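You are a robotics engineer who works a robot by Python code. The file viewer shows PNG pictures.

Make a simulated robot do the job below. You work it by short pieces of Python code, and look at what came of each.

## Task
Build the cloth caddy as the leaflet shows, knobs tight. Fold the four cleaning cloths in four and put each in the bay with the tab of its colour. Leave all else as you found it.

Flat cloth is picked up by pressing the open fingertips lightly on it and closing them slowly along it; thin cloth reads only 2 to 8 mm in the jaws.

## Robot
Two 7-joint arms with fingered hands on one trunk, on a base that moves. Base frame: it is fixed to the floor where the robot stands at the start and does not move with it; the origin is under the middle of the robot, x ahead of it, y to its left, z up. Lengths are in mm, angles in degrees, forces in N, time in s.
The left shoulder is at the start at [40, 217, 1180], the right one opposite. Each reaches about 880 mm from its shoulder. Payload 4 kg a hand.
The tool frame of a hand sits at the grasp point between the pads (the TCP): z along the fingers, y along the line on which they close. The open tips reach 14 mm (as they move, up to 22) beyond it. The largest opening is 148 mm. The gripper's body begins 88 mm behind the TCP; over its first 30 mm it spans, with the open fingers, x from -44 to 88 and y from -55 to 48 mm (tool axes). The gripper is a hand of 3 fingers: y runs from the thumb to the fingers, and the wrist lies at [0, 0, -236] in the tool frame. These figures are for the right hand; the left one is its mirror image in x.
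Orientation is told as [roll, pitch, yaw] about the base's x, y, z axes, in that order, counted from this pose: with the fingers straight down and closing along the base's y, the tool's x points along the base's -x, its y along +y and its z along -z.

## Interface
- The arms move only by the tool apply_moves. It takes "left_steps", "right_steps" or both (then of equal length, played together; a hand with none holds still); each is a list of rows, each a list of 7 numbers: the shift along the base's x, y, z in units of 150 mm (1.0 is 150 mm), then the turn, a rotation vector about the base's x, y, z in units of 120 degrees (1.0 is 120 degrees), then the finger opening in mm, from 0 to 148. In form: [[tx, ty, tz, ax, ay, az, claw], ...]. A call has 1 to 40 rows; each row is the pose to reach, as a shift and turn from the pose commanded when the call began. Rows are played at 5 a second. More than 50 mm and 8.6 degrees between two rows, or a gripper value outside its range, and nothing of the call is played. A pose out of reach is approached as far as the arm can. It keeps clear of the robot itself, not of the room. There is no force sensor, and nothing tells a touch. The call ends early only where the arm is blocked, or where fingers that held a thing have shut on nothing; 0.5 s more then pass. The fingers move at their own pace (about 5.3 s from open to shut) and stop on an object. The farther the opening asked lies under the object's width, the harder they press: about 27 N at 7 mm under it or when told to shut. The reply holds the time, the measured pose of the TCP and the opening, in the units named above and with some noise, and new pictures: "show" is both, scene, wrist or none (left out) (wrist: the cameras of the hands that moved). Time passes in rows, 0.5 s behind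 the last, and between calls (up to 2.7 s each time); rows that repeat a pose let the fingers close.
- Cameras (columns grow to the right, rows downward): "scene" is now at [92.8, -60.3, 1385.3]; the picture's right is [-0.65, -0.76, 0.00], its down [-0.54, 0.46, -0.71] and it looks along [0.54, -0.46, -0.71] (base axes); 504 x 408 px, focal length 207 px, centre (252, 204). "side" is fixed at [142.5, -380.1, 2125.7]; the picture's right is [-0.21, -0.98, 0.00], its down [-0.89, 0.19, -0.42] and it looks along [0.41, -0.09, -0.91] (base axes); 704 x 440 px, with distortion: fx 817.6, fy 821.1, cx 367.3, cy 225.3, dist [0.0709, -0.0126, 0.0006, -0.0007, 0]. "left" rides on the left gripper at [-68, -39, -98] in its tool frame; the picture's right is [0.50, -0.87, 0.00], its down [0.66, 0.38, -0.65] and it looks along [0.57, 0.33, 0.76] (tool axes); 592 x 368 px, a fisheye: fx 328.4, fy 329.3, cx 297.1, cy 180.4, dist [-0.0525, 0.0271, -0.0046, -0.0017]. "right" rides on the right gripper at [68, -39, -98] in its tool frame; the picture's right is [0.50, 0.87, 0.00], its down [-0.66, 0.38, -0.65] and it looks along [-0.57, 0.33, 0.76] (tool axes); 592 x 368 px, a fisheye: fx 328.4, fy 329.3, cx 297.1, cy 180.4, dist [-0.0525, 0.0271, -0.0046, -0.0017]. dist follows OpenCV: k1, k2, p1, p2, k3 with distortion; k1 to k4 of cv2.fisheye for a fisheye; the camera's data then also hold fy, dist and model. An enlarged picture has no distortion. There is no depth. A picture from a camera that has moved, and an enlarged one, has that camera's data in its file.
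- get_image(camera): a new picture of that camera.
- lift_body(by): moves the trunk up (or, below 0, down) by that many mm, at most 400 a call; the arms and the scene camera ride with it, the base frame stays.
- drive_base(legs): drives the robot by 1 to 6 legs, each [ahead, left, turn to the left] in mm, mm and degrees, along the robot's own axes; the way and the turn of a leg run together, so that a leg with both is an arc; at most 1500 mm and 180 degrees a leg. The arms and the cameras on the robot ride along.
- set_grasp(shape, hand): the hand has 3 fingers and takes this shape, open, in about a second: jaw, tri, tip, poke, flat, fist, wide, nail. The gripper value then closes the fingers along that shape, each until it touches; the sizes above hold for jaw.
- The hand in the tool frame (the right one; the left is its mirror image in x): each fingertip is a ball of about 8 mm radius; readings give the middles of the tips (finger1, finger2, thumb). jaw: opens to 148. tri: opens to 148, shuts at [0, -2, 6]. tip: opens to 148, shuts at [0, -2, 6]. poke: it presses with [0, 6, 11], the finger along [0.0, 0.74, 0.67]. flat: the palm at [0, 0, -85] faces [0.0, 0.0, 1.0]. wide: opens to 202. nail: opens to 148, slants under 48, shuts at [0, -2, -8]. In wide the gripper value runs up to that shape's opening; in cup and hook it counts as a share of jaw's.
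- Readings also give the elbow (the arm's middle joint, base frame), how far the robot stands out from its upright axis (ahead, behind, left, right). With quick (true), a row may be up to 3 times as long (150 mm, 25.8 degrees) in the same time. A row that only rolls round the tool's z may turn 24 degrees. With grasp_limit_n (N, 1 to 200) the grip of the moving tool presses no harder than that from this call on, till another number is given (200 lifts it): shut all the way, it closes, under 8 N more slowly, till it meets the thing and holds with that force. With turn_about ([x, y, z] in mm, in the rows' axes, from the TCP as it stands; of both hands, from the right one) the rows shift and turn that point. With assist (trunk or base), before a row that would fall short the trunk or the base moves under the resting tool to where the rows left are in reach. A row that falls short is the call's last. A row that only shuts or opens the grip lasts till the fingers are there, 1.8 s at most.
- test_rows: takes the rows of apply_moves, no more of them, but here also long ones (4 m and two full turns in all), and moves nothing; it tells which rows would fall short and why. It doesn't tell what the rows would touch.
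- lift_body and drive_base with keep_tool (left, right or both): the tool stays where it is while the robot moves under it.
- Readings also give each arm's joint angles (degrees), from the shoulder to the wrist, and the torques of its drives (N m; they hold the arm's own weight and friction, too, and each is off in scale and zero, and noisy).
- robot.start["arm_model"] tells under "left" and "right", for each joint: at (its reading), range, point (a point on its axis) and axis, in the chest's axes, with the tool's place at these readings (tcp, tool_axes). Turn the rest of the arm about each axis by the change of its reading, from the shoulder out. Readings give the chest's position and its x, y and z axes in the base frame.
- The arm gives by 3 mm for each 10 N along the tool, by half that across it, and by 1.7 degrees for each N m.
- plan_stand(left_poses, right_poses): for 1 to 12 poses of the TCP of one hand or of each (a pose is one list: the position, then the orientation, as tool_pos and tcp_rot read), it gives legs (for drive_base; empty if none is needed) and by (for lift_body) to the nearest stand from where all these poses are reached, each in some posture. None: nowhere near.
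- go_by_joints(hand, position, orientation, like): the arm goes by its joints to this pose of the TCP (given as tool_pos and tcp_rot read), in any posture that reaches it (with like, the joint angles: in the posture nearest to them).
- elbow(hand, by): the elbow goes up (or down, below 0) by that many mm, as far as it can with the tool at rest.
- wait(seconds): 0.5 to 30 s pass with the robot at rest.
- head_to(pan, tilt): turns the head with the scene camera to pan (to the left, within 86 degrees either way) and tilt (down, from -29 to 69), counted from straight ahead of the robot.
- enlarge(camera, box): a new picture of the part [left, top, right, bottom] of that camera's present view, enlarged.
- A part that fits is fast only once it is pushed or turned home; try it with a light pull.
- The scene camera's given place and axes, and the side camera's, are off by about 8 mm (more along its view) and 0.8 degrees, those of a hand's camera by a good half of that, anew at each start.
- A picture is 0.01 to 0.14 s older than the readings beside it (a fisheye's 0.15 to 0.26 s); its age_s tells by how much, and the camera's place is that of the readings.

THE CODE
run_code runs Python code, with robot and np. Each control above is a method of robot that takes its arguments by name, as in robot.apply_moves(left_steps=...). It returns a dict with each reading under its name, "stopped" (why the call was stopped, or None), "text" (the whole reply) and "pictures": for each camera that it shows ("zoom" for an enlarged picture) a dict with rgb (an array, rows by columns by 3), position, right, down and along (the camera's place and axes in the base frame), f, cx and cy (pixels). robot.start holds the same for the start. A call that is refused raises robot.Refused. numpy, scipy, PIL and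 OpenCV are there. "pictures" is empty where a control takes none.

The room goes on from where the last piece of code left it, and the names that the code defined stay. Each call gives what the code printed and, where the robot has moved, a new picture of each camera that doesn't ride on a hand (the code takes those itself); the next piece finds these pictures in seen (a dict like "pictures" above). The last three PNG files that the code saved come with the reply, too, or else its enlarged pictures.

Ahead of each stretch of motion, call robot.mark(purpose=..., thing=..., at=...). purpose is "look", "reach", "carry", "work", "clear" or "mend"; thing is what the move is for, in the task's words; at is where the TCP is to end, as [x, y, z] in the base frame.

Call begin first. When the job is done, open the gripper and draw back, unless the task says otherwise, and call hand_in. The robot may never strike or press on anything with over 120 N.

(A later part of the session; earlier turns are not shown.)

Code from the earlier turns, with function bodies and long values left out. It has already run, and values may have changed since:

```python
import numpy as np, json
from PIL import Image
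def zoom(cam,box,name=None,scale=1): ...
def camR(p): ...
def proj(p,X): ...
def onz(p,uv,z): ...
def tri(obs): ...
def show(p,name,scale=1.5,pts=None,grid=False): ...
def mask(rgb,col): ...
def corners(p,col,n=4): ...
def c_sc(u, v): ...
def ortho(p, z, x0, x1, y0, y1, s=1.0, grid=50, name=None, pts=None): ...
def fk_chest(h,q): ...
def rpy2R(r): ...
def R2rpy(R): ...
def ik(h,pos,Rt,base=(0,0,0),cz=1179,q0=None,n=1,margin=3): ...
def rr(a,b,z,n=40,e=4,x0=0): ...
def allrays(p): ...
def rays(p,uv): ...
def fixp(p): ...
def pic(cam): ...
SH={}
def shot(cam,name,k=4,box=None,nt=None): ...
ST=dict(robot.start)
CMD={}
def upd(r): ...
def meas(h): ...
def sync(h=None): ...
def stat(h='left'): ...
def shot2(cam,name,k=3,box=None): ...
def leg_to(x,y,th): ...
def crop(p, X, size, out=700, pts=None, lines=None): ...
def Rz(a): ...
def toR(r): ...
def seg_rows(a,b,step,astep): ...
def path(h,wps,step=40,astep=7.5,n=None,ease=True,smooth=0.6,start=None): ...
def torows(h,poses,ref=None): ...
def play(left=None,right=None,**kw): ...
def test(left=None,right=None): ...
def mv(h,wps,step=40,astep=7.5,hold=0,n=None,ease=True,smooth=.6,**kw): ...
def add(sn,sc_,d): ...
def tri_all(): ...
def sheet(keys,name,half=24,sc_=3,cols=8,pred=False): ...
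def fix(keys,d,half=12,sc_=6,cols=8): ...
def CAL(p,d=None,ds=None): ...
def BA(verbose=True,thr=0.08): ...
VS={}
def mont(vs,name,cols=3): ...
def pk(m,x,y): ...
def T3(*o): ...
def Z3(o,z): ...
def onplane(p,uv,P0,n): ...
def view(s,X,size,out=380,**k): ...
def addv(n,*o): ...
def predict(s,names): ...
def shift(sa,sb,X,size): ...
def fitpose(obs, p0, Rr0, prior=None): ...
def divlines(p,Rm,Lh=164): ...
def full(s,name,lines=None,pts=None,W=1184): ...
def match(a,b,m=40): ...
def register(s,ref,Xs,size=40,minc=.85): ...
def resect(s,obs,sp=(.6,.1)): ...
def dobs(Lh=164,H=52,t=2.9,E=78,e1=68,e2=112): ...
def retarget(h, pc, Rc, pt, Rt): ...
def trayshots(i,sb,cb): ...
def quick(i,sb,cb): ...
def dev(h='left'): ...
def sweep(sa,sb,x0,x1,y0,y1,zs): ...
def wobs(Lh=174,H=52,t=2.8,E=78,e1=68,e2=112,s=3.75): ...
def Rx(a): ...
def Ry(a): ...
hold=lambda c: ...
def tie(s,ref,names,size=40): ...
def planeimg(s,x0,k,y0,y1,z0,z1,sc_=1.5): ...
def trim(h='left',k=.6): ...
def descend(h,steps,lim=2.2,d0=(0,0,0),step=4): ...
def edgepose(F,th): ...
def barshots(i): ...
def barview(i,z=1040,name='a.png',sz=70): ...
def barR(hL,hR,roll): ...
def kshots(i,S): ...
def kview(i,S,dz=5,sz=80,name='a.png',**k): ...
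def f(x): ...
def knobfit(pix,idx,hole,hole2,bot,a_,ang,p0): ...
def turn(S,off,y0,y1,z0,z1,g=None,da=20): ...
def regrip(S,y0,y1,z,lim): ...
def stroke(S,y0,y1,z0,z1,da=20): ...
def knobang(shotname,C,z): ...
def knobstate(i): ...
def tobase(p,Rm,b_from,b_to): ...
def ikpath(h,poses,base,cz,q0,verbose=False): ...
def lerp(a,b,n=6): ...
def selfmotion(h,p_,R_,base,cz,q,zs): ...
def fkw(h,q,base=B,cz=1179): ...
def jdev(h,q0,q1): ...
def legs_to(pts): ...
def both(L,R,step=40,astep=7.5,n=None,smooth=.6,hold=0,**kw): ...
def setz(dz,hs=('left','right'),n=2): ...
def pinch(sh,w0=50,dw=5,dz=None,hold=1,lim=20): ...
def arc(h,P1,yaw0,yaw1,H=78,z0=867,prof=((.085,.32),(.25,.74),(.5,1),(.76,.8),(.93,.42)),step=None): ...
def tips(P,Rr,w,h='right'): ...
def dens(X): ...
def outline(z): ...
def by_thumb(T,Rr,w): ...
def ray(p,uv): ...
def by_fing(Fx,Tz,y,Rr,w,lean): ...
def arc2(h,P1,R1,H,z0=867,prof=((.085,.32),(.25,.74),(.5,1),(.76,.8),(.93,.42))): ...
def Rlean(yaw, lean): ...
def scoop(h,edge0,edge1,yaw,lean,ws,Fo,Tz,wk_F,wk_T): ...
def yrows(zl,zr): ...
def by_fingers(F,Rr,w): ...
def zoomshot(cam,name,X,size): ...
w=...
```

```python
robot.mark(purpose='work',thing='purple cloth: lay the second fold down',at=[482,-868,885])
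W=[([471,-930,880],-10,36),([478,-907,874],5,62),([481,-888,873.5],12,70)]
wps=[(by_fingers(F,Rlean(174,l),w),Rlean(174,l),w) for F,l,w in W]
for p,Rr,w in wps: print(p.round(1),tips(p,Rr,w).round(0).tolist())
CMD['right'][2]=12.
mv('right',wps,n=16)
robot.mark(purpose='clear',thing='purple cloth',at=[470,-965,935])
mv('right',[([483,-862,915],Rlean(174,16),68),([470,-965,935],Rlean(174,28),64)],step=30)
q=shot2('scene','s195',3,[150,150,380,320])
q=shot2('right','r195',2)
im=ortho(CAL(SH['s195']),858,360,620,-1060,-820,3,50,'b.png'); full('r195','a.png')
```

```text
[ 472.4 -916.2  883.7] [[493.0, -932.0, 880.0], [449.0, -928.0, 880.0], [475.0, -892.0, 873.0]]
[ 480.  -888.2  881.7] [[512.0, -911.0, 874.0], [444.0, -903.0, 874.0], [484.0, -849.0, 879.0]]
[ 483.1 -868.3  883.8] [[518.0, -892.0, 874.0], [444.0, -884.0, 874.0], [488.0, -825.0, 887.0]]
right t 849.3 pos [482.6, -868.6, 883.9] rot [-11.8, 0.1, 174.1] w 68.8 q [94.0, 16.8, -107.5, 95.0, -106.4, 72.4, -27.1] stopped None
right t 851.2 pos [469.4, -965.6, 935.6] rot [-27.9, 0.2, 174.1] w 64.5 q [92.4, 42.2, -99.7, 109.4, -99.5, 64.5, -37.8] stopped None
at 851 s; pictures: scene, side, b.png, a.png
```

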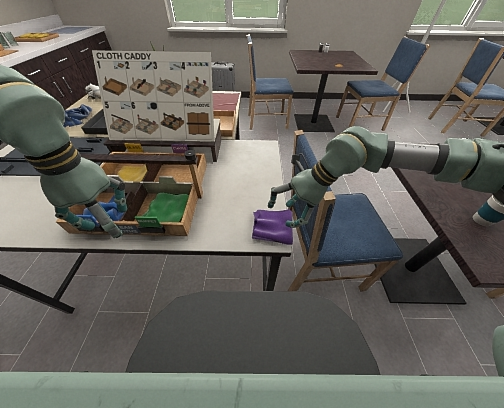

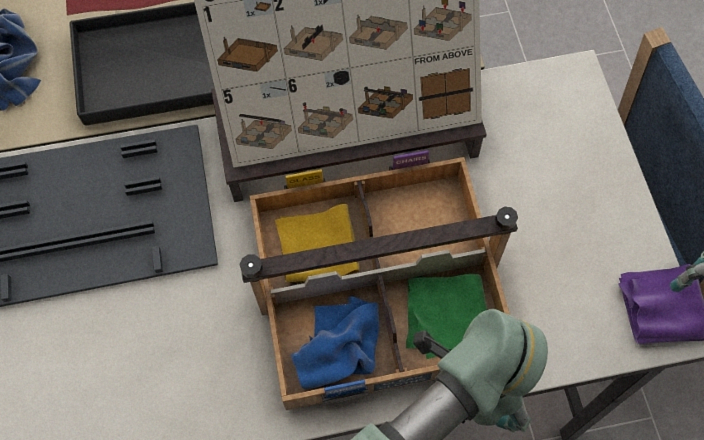

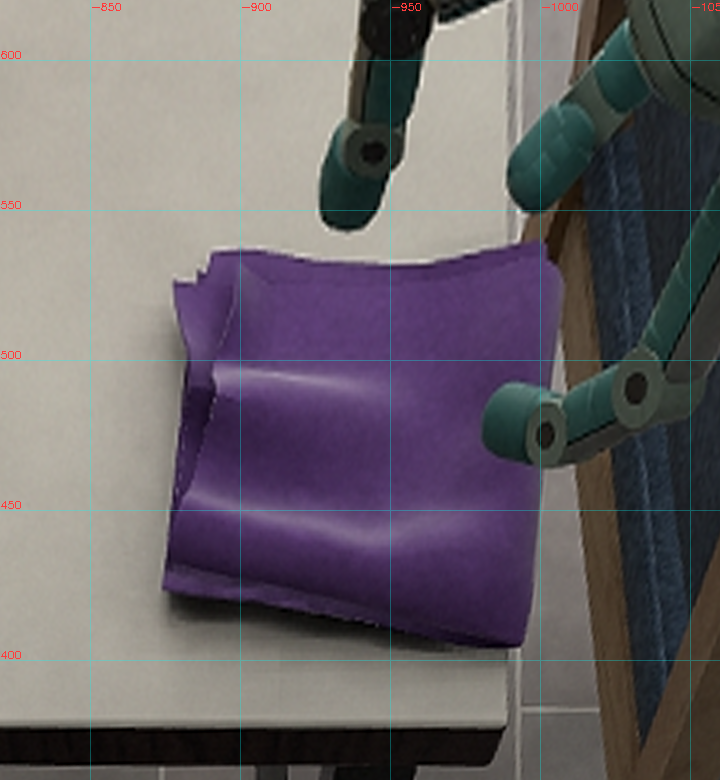

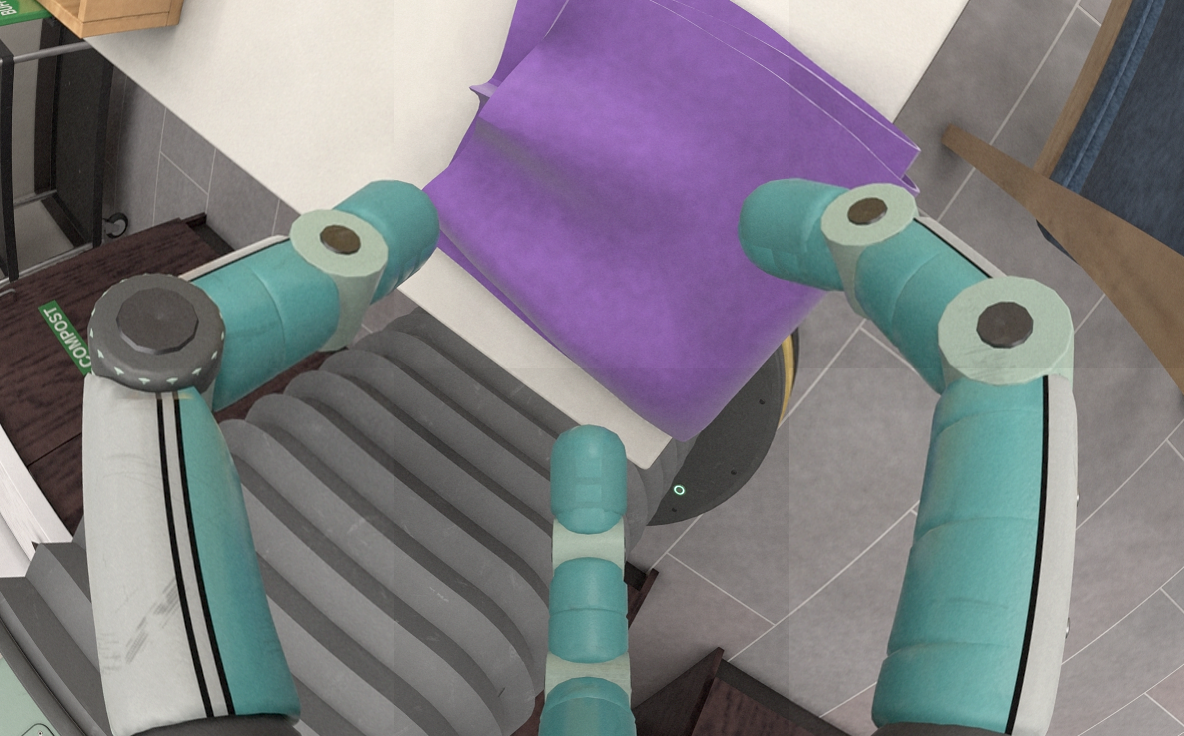

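```python
for nm,o,z in [('corner',('a',648,468),852),('edge',('a',900,120),852),('edge2',('a',963,5),852),('spineN',('a',688,440),857),('spineM',('a',800,325),857),('spineF',('a',918,192),858),('spineF2',('a',920,150),854)]:
    print(nm,Z3(o,z).round(1))
rows=scoop('right',(465,-993),(465,-993),176,39,[56,50,44,38,32,26,20,14,8,0],[7,13,24],[871,860,860],[0,20,56],[0,20,56])
for p,Rr,w in rows: print(w,p.round(1),tips(p,Rr,w).round(0).tolist())
```

```text
corner [ 383.6 -994.8  852. ]
edge [ 530.2 -996.7  852. ]
edge2 [ 569.4 -994.7  852. ]
spineN [ 407.3 -999.6  857. ]
spineM [  463.8 -1005.9   857. ]
spineF [  516.8 -1011.1   858. ]
spineF2 [  526.6 -1005.6   854. ]
56.0 [  464.  -1006.8   842. ] [[494.0, -1019.0, 826.0], [432.0, -1015.0, 826.0], [466.0, -975.0, 860.0]]
50.0 [  464.1 -1006.1   843.9] [[492.0, -1017.0, 829.0], [435.0, -1013.0, 829.0], [466.0, -977.0, 860.0]]
44.0 [  464.1 -1005.4   845.8] [[489.0, -1015.0, 832.0], [438.0, -1011.0, 832.0], [466.0, -978.0, 860.0]]
38.0 [  464.2 -1004.8   847.7] [[487.0, -1013.0, 835.0], [440.0, -1010.0, 835.0], [466.0, -980.0, 860.0]]
32.0 [  464.2 -1004.1   849.6] [[485.0, -1011.0, 837.0], [443.0, -1008.0, 837.0], [466.0, -982.0, 860.0]]
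26.0 [  464.3 -1003.4   851.4] [[482.0, -1009.0, 840.0], [446.0, -1007.0, 840.0], [466.0, -983.0, 860.0]]
20.0 [  464.3 -1002.8   853.3] [[480.0, -1007.0, 843.0], [449.0, -1005.0, 843.0], [466.0, -985.0, 860.0]]
14.0 [  464.4 -1002.1   858.5] [[477.0, -1005.0, 849.0], [451.0, -1003.0, 849.0], [465.0, -987.0, 863.0]]
8.0 [  464.4 -1001.5   863.7] [[475.0, -1003.0, 855.0], [454.0, -1002.0, 855.0], [465.0, -988.0, 867.0]]
0.0 [  464.5 -1000.6   870.6] [[471.0, -1000.0, 863.0], [458.0, -999.0, 863.0], [465.0, -991.0, 871.0]]
0.0 [  464.5 -1000.6   870.6] [[471.0, -1000.0, 863.0], [458.0, -999.0, 863.0], [465.0, -991.0, 871.0]]
at 851 s; pictures: none, as the robot has not moved
```

```python
rows=scoop('right',(464,-995.5),(464,-995.5),174,39,[56,50,44,38,32,26,20,14,8,0],[7,13,24],[871,860.5,860.5],[0,20,56],[0,20,56])
p0=rows[0][0]
ap=path('right',[(p0+[0,-3,45],rows[0][1],56,30),(p0+[0,-1,14],rows[0][1],56,18),(p0,rows[0][1],56,8)],smooth=.4)
test(None,ap+rows)
robot.mark(purpose='reach',thing='folded purple cloth',at=p0.round().tolist())
play(right=ap); stat('right'); dev('right')
q=shot2('right','r196',2); full('r196','a.png')
q=shot2('scene','s196',3,[150,150,380,320]); im=ortho(CAL(SH['s196']),858,360,620,-1120,-820,2.5,50,'b.png')
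```

```text
test: every row is in reach
right fingertips at the last pose, as now bent (base frame): [[496.0, -1019.0, 854.0], [427.0, -1011.0, 854.0], [466.0, -969.0, 892.0]]
right t 854.1 pos [462.2, -1009.4, 843.4] rot [-39.0, -0.3, 173.8] w 57.2 q [76.4, 51.4, -98.7, 104.9, -89.9, 47.8, -54.7] stopped None
dev [-0.4 -0.2  0.9] [ 0.   0.3 -0.2] tq [18.0, 1.46, 8.44, 1.16, 0.19, -0.39, 0.34]
at 854 s; pictures: scene, side, a.png, b.png
```

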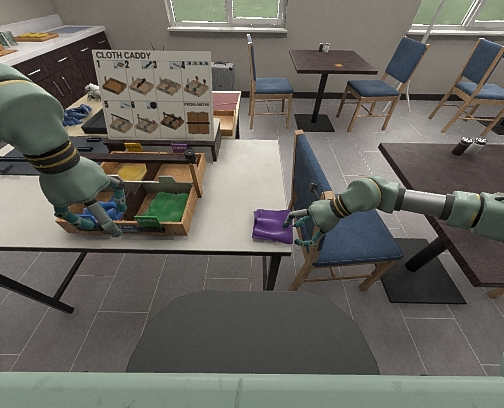

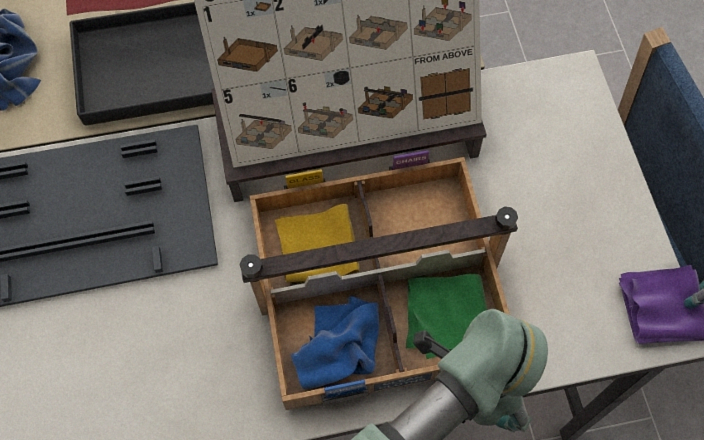

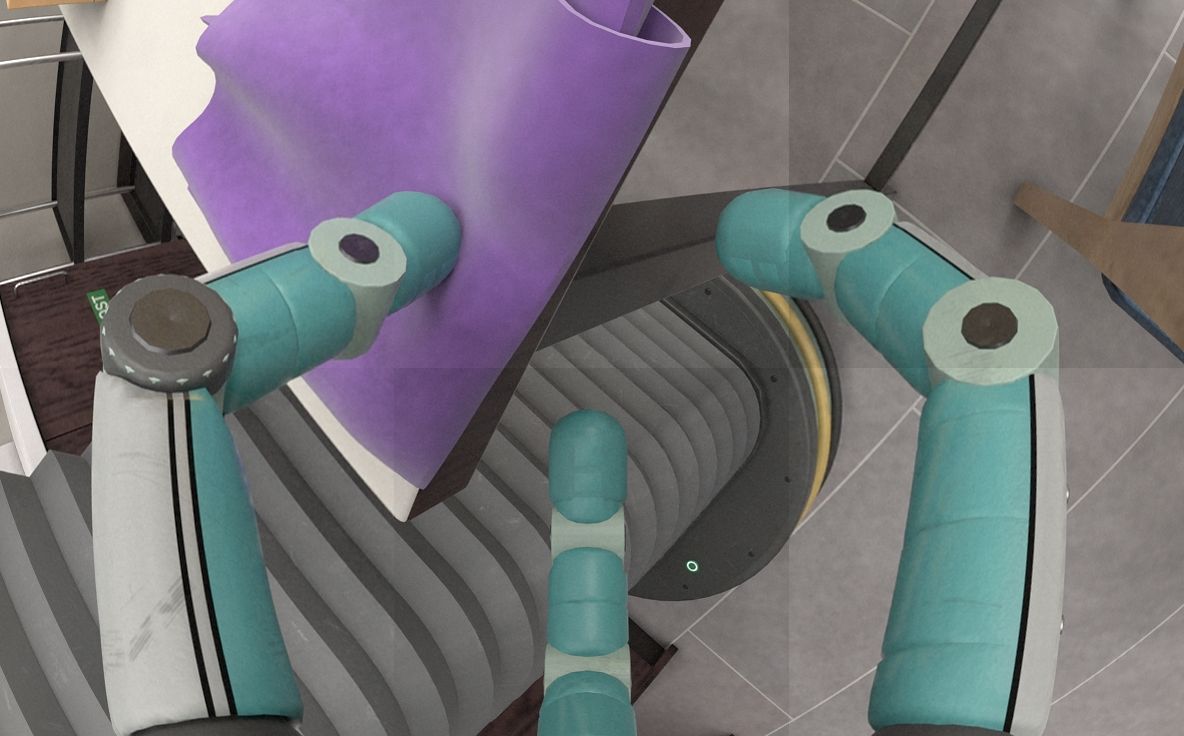

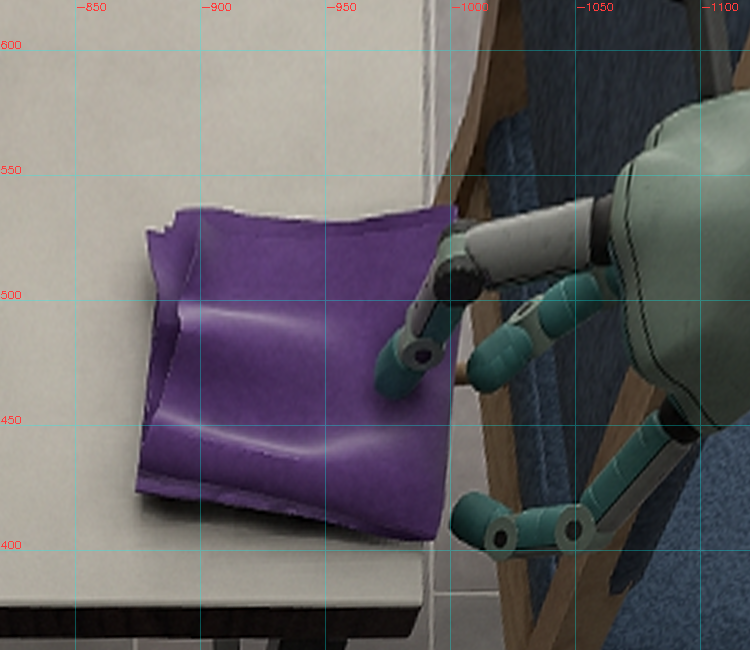

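```python
play(right=rows[1:],grasp_limit_n=20); stat('right'); dev('right')
q=shot2('right','r197',2); full('r197','a.png')
q=shot2('scene','s197',3,[150,150,380,320]); im=ortho(CAL(SH['s197']),858,360,620,-1120,-820,2.5,50,'b.png')
```

```text
right t 856.7 pos [462.7, -1003.4, 871.3] rot [-39.0, -0.3, 173.8] w 0.0 q [79.4, 51.6, -98.0, 107.1, -90.4, 50.2, -52.1] stopped None
dev [-0.5 -0.3  0.7] [ 0.   0.3 -0.2] tq [17.89, 1.5, 8.82, 0.91, 0.14, -0.32, 0.27]
at 857 s; pictures: scene, side, a.png, b.png
```

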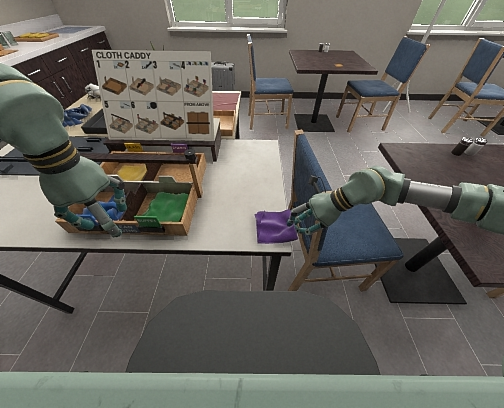

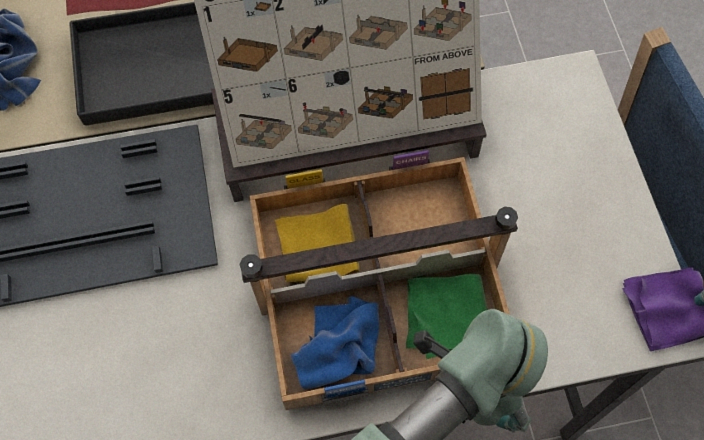

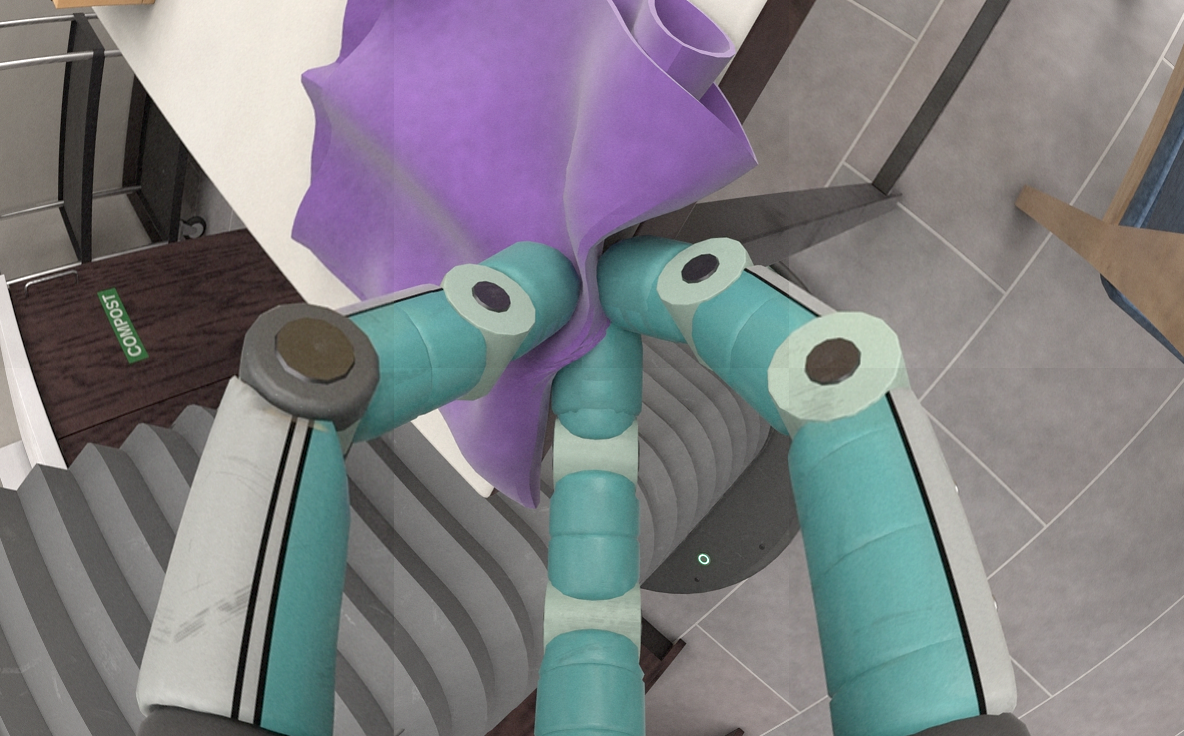

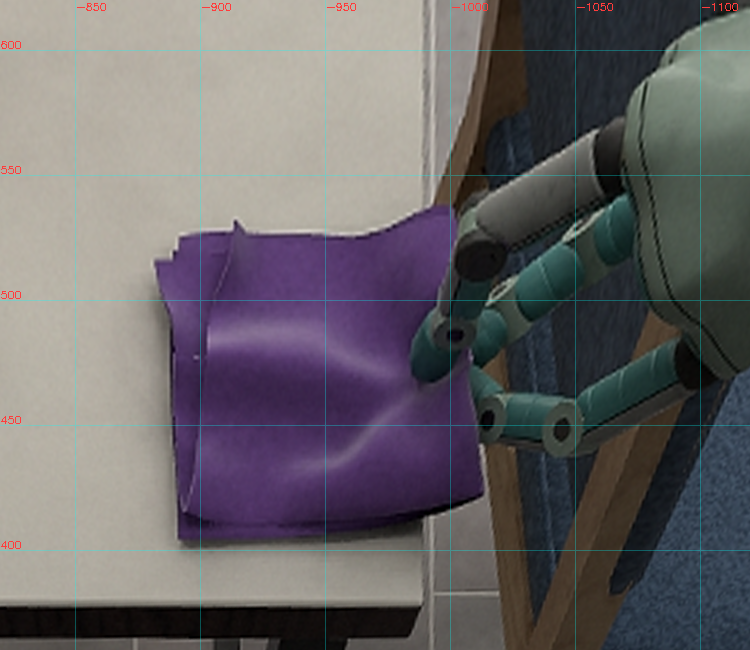

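```python
z=robot.enlarge(camera='right',box=[220,70,400,260])
Image.fromarray(z['pictures']['zoom']['rgb']).resize((900,950),Image.LANCZOS).save('a.png')
z=robot.enlarge(camera='scene',box=[250,195,330,255])
Image.fromarray(z['pictures']['zoom']['rgb']).resize((960,720),Image.LANCZOS).save('b.png')
print({k:v for k,v in ST.items() if 'right' in k})
```

```text
{'right_tool_pos': [462.7, -1003.4, 871.3], 'right_tcp_rot': [-39.0, -0.3, 173.8], 'right_grip_width': 0.0, 'right_shape': 'jaw', 'right_fingertips': [[9.7, 3.5, 7.8], [-4.7, 5.0, 4.7], [0.6, -10.7, 7.5]], 'right_joint angles': [79.4, 51.6, -98.0, 107.1, -90.4, 50.2, -52.1], 'right_joint torques': [17.89, 1.5, 8.82, 0.91, 0.14, -0.32, 0.27], 'right_elbow': [275.0, -1362.0, 1127.0], "right joints allow a turn about the tool's z of": [220.0, -120.0]}
at 857 s; pictures: a.png, b.png
```

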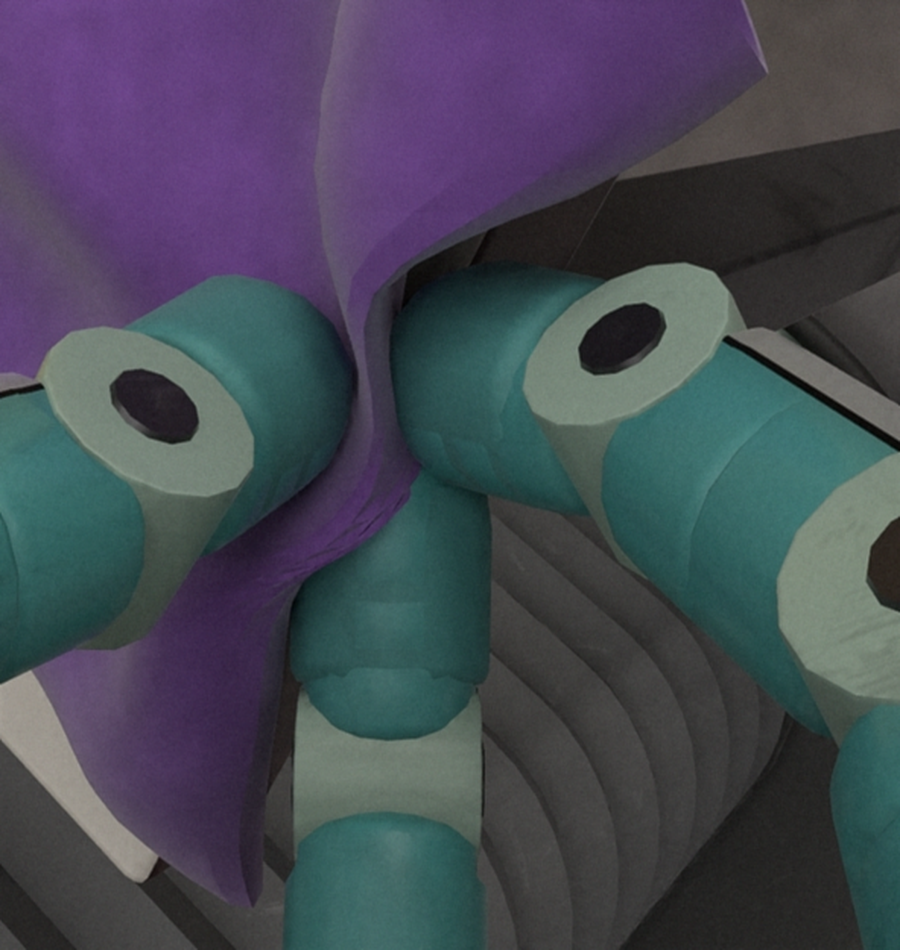

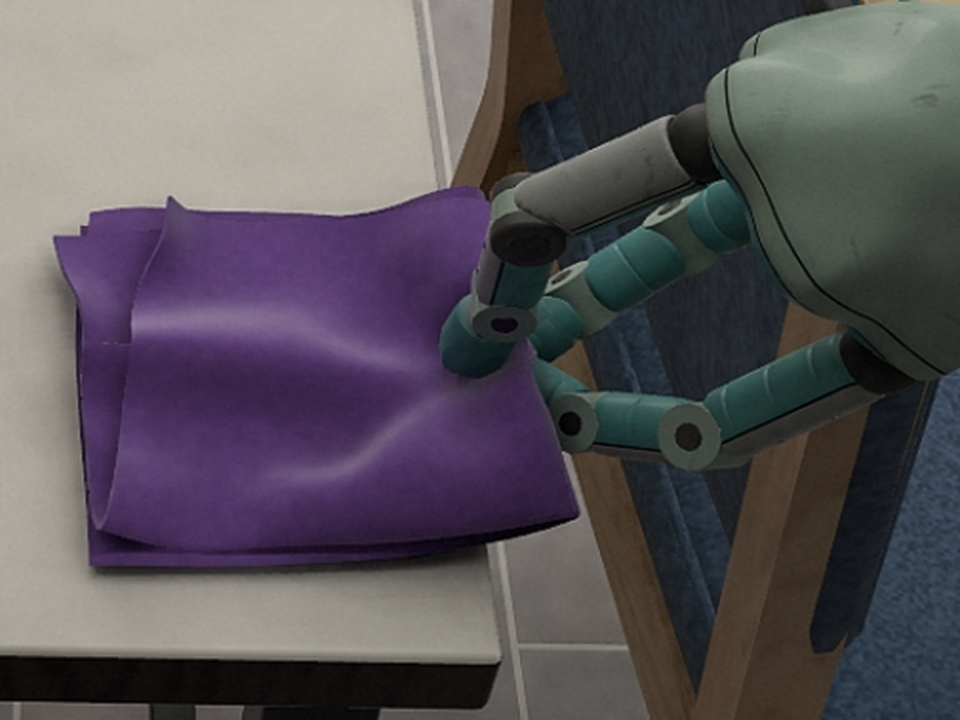

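```python
robot.mark(purpose='carry',thing='folded purple cloth',at=[468,-925,1000])
mv('right',[([464,-995,900],Rlean(174,34),0,14),([466,-965,950],Rlean(176,24),0,20),([468,-925,1000],Rlean(178,14),0,24)])
q=shot2('right','r198',2); full('r198','a.png')
z=robot.enlarge(camera='scene',box=[235,150,335,260])
Image.fromarray(z['pictures']['zoom']['rgb']).resize((800,880),Image.LANCZOS).save('b.png')
print(ST['right_fingertips'])
```

```text
right t 859.6 pos [467.2, -924.4, 1000.6] rot [-14.0, 0.0, 178.0] w 0.0 q [105.9, 27.9, -102.3, 103.6, -97.2, 81.2, -38.4] stopped None
[[8.7, 4.6, 7.9], [-3.6, 5.1, 5.4], [0.6, -10.7, 7.5]]
at 860 s; pictures: scene, side, a.png, b.png
```

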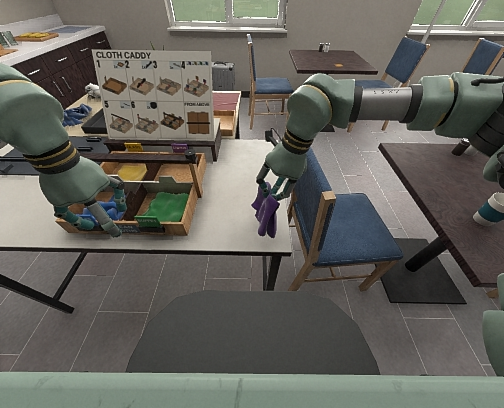

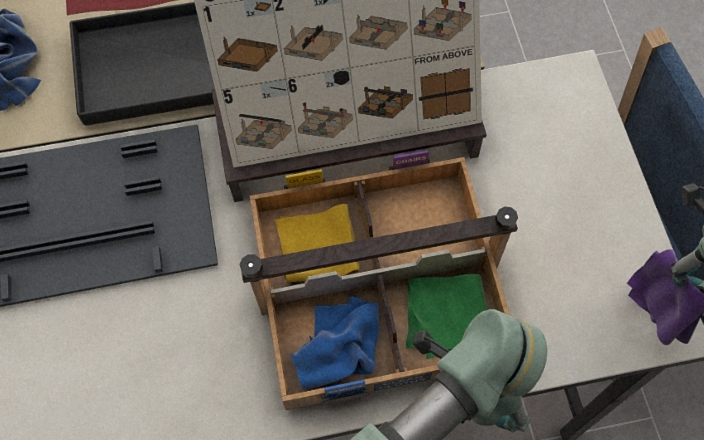

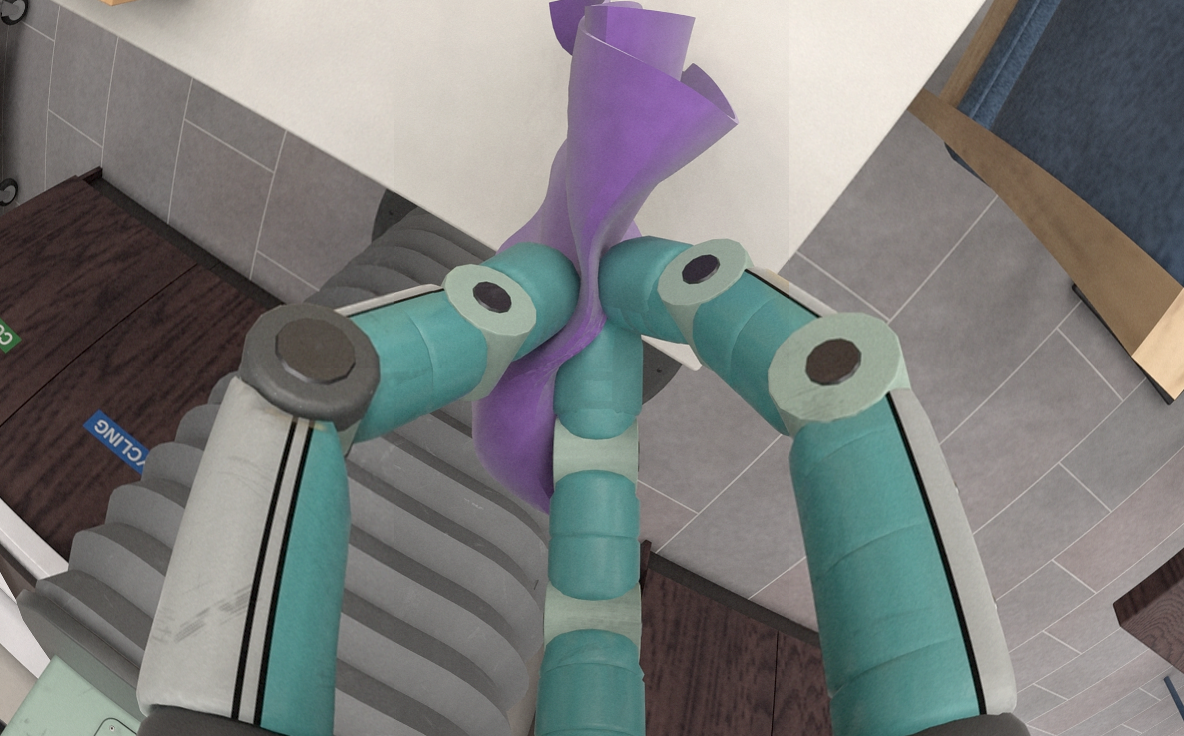

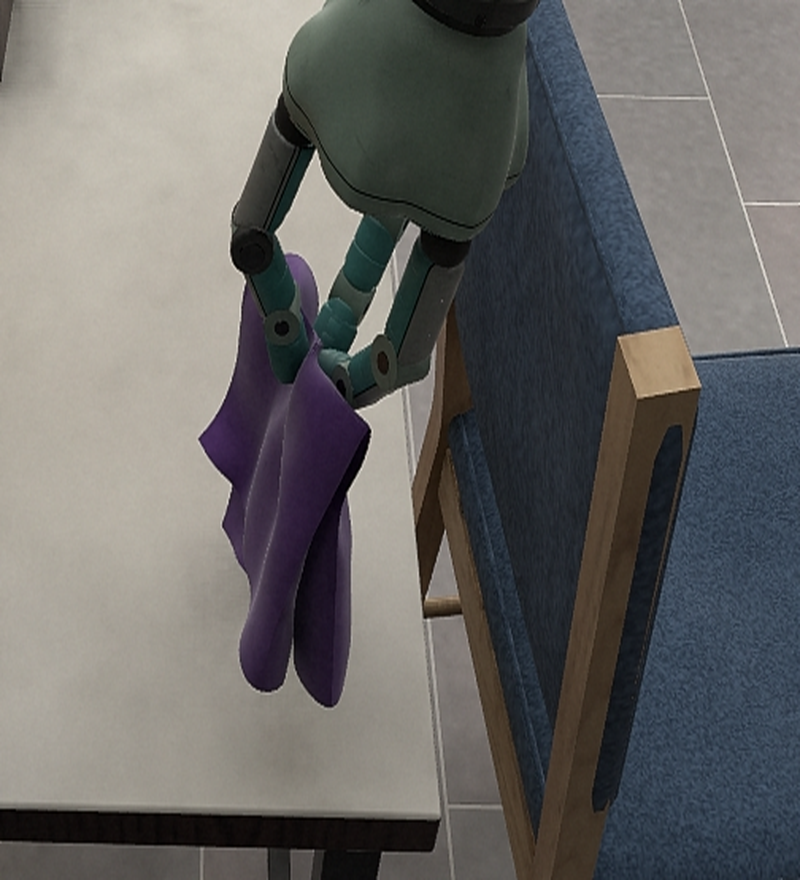

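```python
q=shot2('side','d199',3,[200,130,560,430])
im=ortho(CAL(SH['d199']),911,400,820,-720,-270,2.2,50,'a.png')
im=ortho(CAL(SH['d199']),863,400,820,-720,-270,2.2,50,'b.png')
print(ST['robot x, y, heading'], [k for k in ST.keys()])
```

```text
[-17.0, -880.2, 0.2] ['stopped', 'text', 'clock', 'left_tool_pos', 'left_tcp_rot', 'left_grip_width', 'left_shape', 'left_fingertips', 'left_joint angles', 'left_joint torques', 'left_elbow', 'right_tool_pos', 'right_tcp_rot', 'right_grip_width', 'right_shape', 'right_fingertips', 'right_joint angles', 'right_joint torques', 'right_elbow', 'trunk travel left (down, up)', 'robot x, y, heading', 'stands out', 'chest position', 'chest axes', 'head pan, tilt', 'pictures', 'arm_model', "left joints allow a turn about the tool's z of", 'stopped in row 14 (left hand)', 'stopped in row 2 (left hand)', 'stopped in row 7 (left hand)', 'stopped in leg 1', "right joints allow a turn about the tool's z of"]
at 860 s; pictures: a.png, b.png
```

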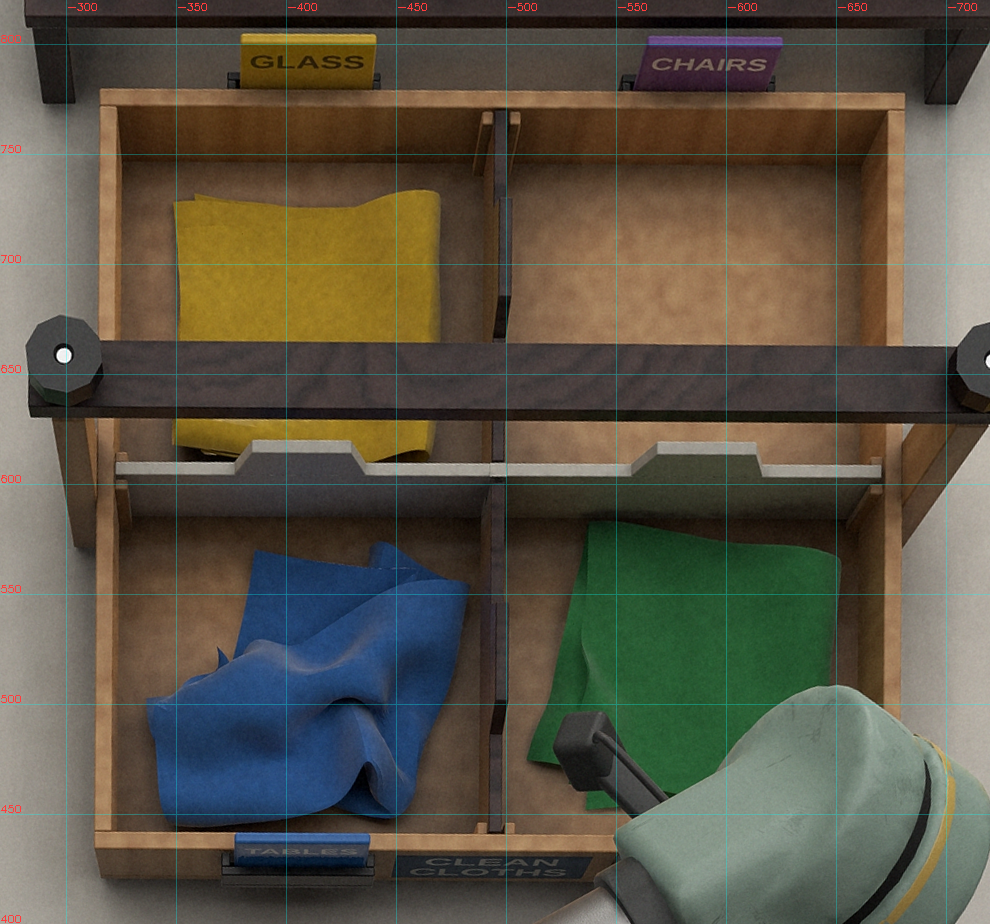

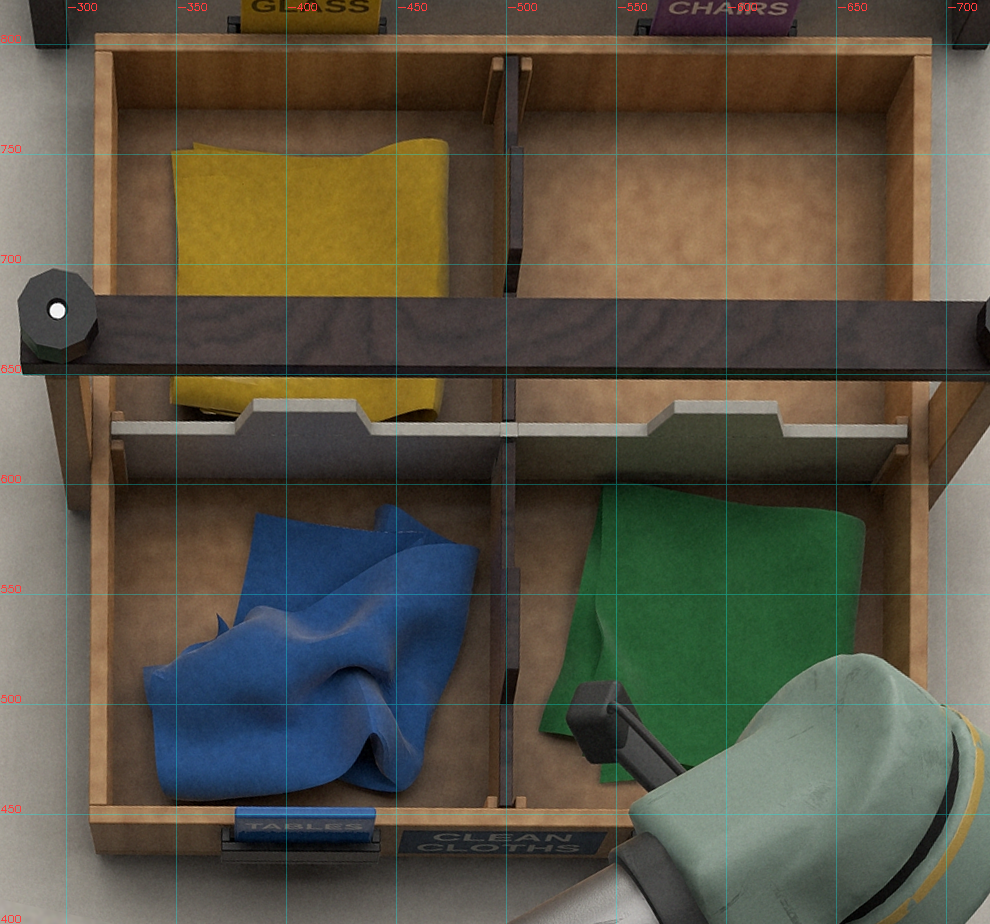

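```python
def knuckle(name,uv):
    full(name,'tmp_.png'); 
    p=VS['t'][0][0]; d=rays(p,np.array([uv],float))[0]; st=SH[name]['st']
    P=np.array(st['right_tool_pos']); Rm=toR(st['right_tcp_rot'])
    o=Rm.T@(np.array(p['position'])-P); dd=Rm.T@d; n=np.array([-.5,.866,0]); t=(-9.5-n@o)/(n@dd); X=o+t*dd+9.5*n
    return X.round(1), round(float(np.hypot(X[0],X[1])),1)
for nm,uvs in [('r197',[(832,360),(700,268)]),('r196',[(990,325),(847,217)])]:
    for uv in uvs: print(nm,knuckle(nm,uv))
import os; os.remove('tmp_.png')
Bn=(100,-650,0)
q0=np.array(ST['right_joint angles'])
for P,l in [([694,-705,1150],12),([694,-556,1060],12),([694,-535,974],12),([692,-624,888],10),([700,-630,1060],0)]:
    print(P,ik('right',np.array(P,float),Rlean(180,l),Bn,1179,q0))
```

```text
r197 (array([ 33.9,  19.6, -42.4]), 39.1)
r197 (array([ 22.4,  12.9, -12.9]), 25.8)
r196 (array([ 50.4,  29.1, -47.5]), 58.2)
r196 (array([ 43.3,  25. , -16.6]), 50.0)
[694, -705, 1150] (np.float64(0.0025613207658676087), array([ 115.41,   12.08, -104.21,   54.8 ,  -90.75,  109.02,  -83.16]), array([ 470.69, -914.16, 1330.8 ]))
[694, -556, 1060] (np.float64(0.0004808410379798691), array([ 105.41,   -7.18, -102.72,   42.  ,  -91.43,   99.88,  -73.29]), array([ 487.18, -791.58, 1270.42]))
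[694, -535, 974] (np.float64(0.0005492407530181673), array([  96.59,   -9.3 , -102.24,   42.06,  -94.98,   91.85,  -68.34]), array([ 493.9 , -778.45, 1215.99]))
[692, -624, 888] (np.float64(0.0002093718280924473), array([  91.15,    4.22, -106.8 ,   58.94,  -96.7 ,   81.03,  -61.76]), array([ 506.42, -864.69, 1180.38]))
[700, -630, 1060] (np.float64(0.0004745236495302592), array([ 108.82,   -4.67, -111.13,   44.41,  -94.96,  107.47,  -79.14]), array([ 485.45, -808.61, 1287.92]))
at 860 s; pictures: none, as the robot has not moved
```

```python
robot.mark(purpose='carry',thing='folded purple cloth to the bay with the purple tab',at=[692,-628,888])
mv('right',[([500,-925,1085],Rlean(179,12),0,30),([577,-925,1165],Rlean(180,12),0,30)])
legs=legs_to([Bn]); upd(robot.drive_base(legs=legs)); sync(); B=tuple(ST['robot x, y, heading']); print(B,ST['stopped']); CMD['right'][2]=0.
stat('right'); stat('left')
mv('right',[([695,-590,1110],Rlean(180,12),0,28),([695,-545,1045],Rlean(180,12),0,22)])
q=shot2('side','d200',3,[280,130,560,430]); full('d200','a.png',W=1400)
q=shot2('right','r200',2); full('r200','b.png')
```

```text
right t 863.2 pos [577.1, -924.2, 1165.6] rot [-12.0, 0.1, 179.9] w 0.0 q [118.8, 11.6, -106.0, 55.6, -87.9, 109.2, -82.1] stopped None
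[[-17.0, -880.0], [6.0, -834.0], [30.0, -788.0], [53.0, -742.0], [77.0, -696.0], [100.0, -650.0]]
(104.8, -653.9, 0.1) None
right t 866.1 pos [693.0, -700.1, 1166.1] rot [-12.1, 0.0, 179.7] w 0.0 q [118.8, 11.7, -106.0, 55.6, -87.9, 109.4, -82.3] stopped None
left t 866.1 pos [467.0, -342.8, 1035.5] rot [-0.1, 0.0, 74.7] w 61.8 q [114.3, 65.8, -99.3, 128.0, -112.9, 115.3, 8.1] stopped None
right t 868.9 pos [695.6, -544.5, 1044.6] rot [-12.0, -0.1, 179.8] w 0.0 q [105.7, -7.2, -104.1, 45.0, -89.5, 96.6, -69.3] stopped None
at 869 s; pictures: scene, side, a.png, b.png
```

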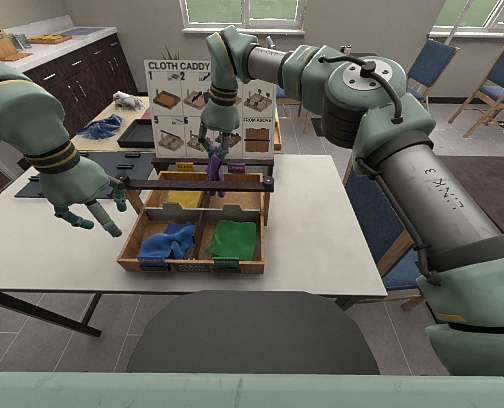

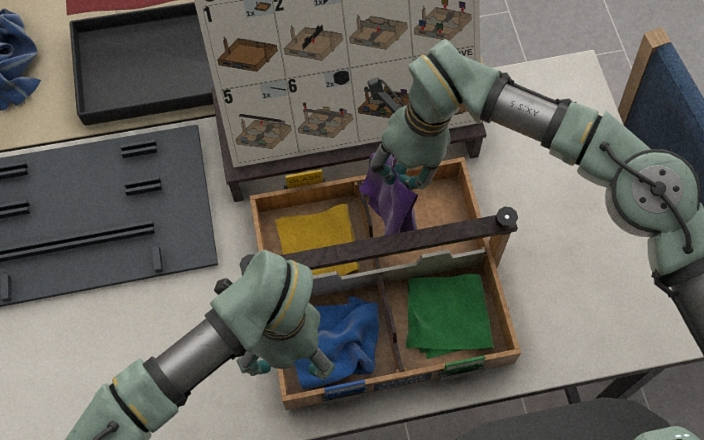

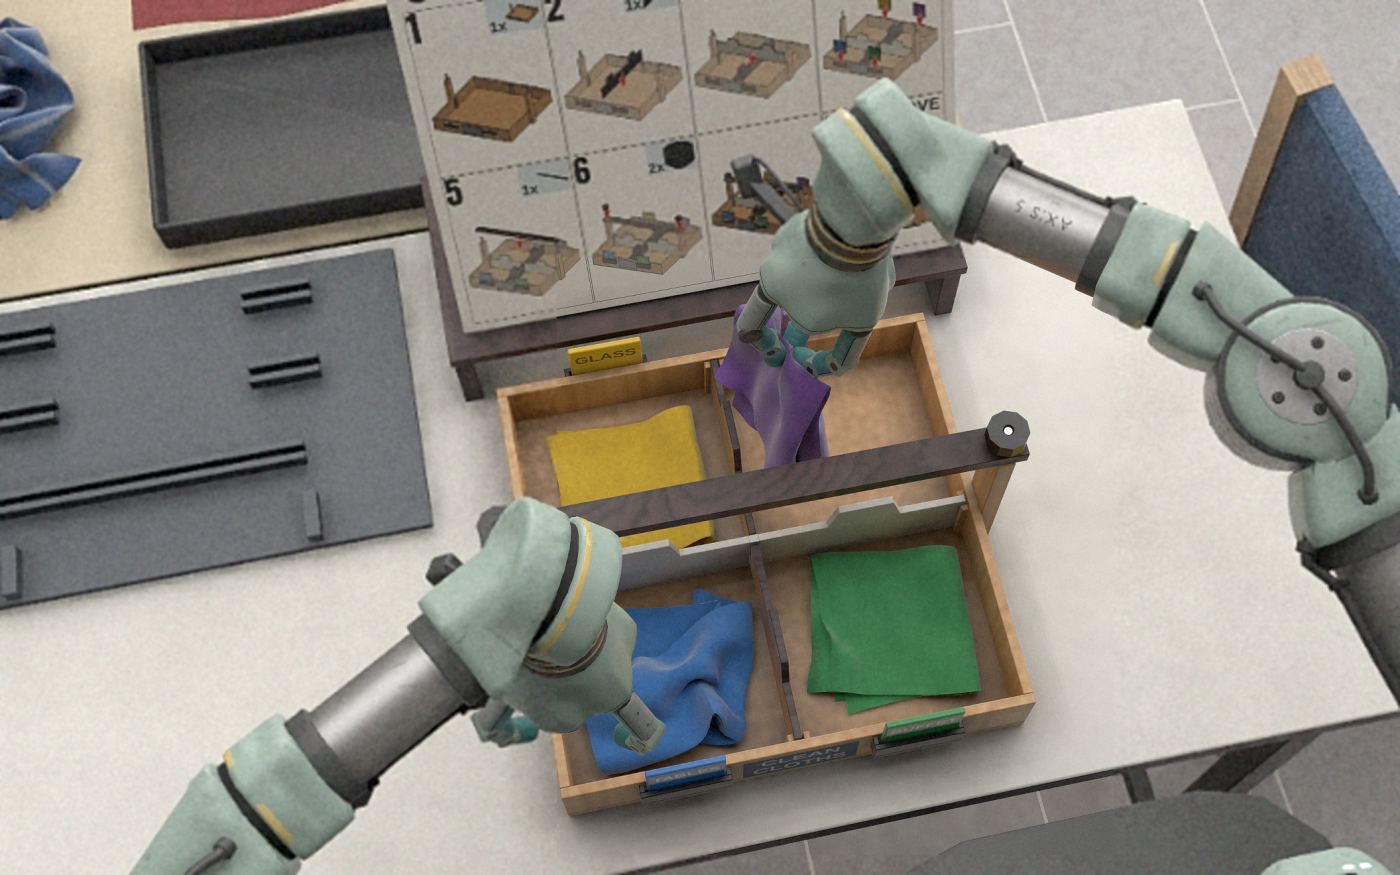

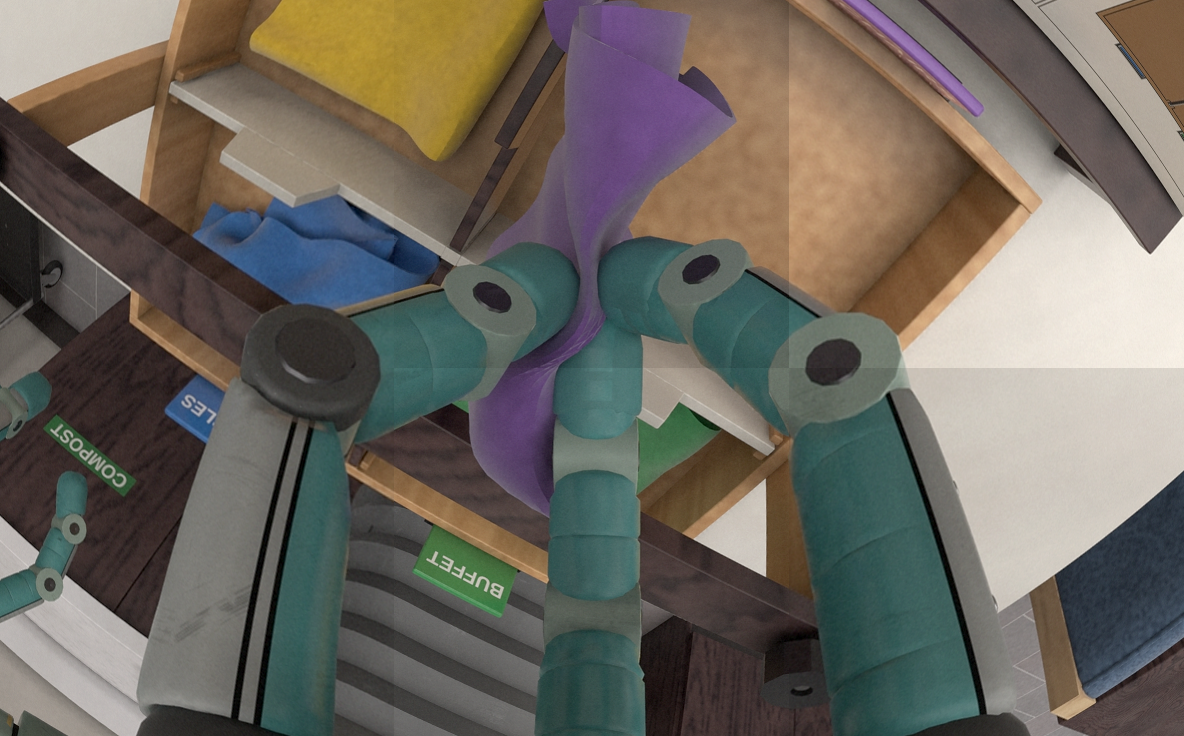

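```python
for nm,o,z in [('back right inner',('b',1029,208),911),('back right outer',('b',1041,201),911),('white at right wall',('b',776,447),911),('cross',('b',457,249),911)]:
    print(nm,Z3(o,z).round(1))
print(T3(('a',717,376),('b',546,8)))
```

```text
back right inner [ 769.1 -678.6  911. ]
back right outer [ 775.1 -680.8  911. ]
white at right wall [ 608.5 -670.7  911. ]
cross [ 609.8 -498.9  911. ]
(array([ 727.71, -492.9 ,  962.86]), [0.8, 0.8])
at 869 s; pictures: none, as the robot has not moved
```

```python
R12=Rlean(180,12)
mv('right',[([695,-556,1018],R12,0,14),([695,-553,992],R12,0,12),([695,-541,976],R12,0,10),([694,-546,966],R12,0,10),([694,-569,954],R12,0,12),([693,-604,925],R12,0,14),([693,-630,888],Rlean(180,11),0,12)],smooth=.4); dev('right')
q=shot2('side','d201',3,[280,130,560,430]); full('d201','a.png',W=1400)
q=shot2('right','r201',2); full('r201','b.png')
```

```text
right t 873.5 pos [693.2, -629.4, 887.9] rot [-11.1, -0.1, 179.8] w 0.0 q [92.6, 6.9, -107.4, 63.8, -95.6, 78.8, -58.9] stopped None
dev [ 0.2  0.6 -0.1] [ 0.1  0.1 -0.2] tq [22.97, 0.45, 7.54, -1.48, -0.2, -0.23, 0.2]
at 873 s; pictures: scene, side, a.png, b.png
```

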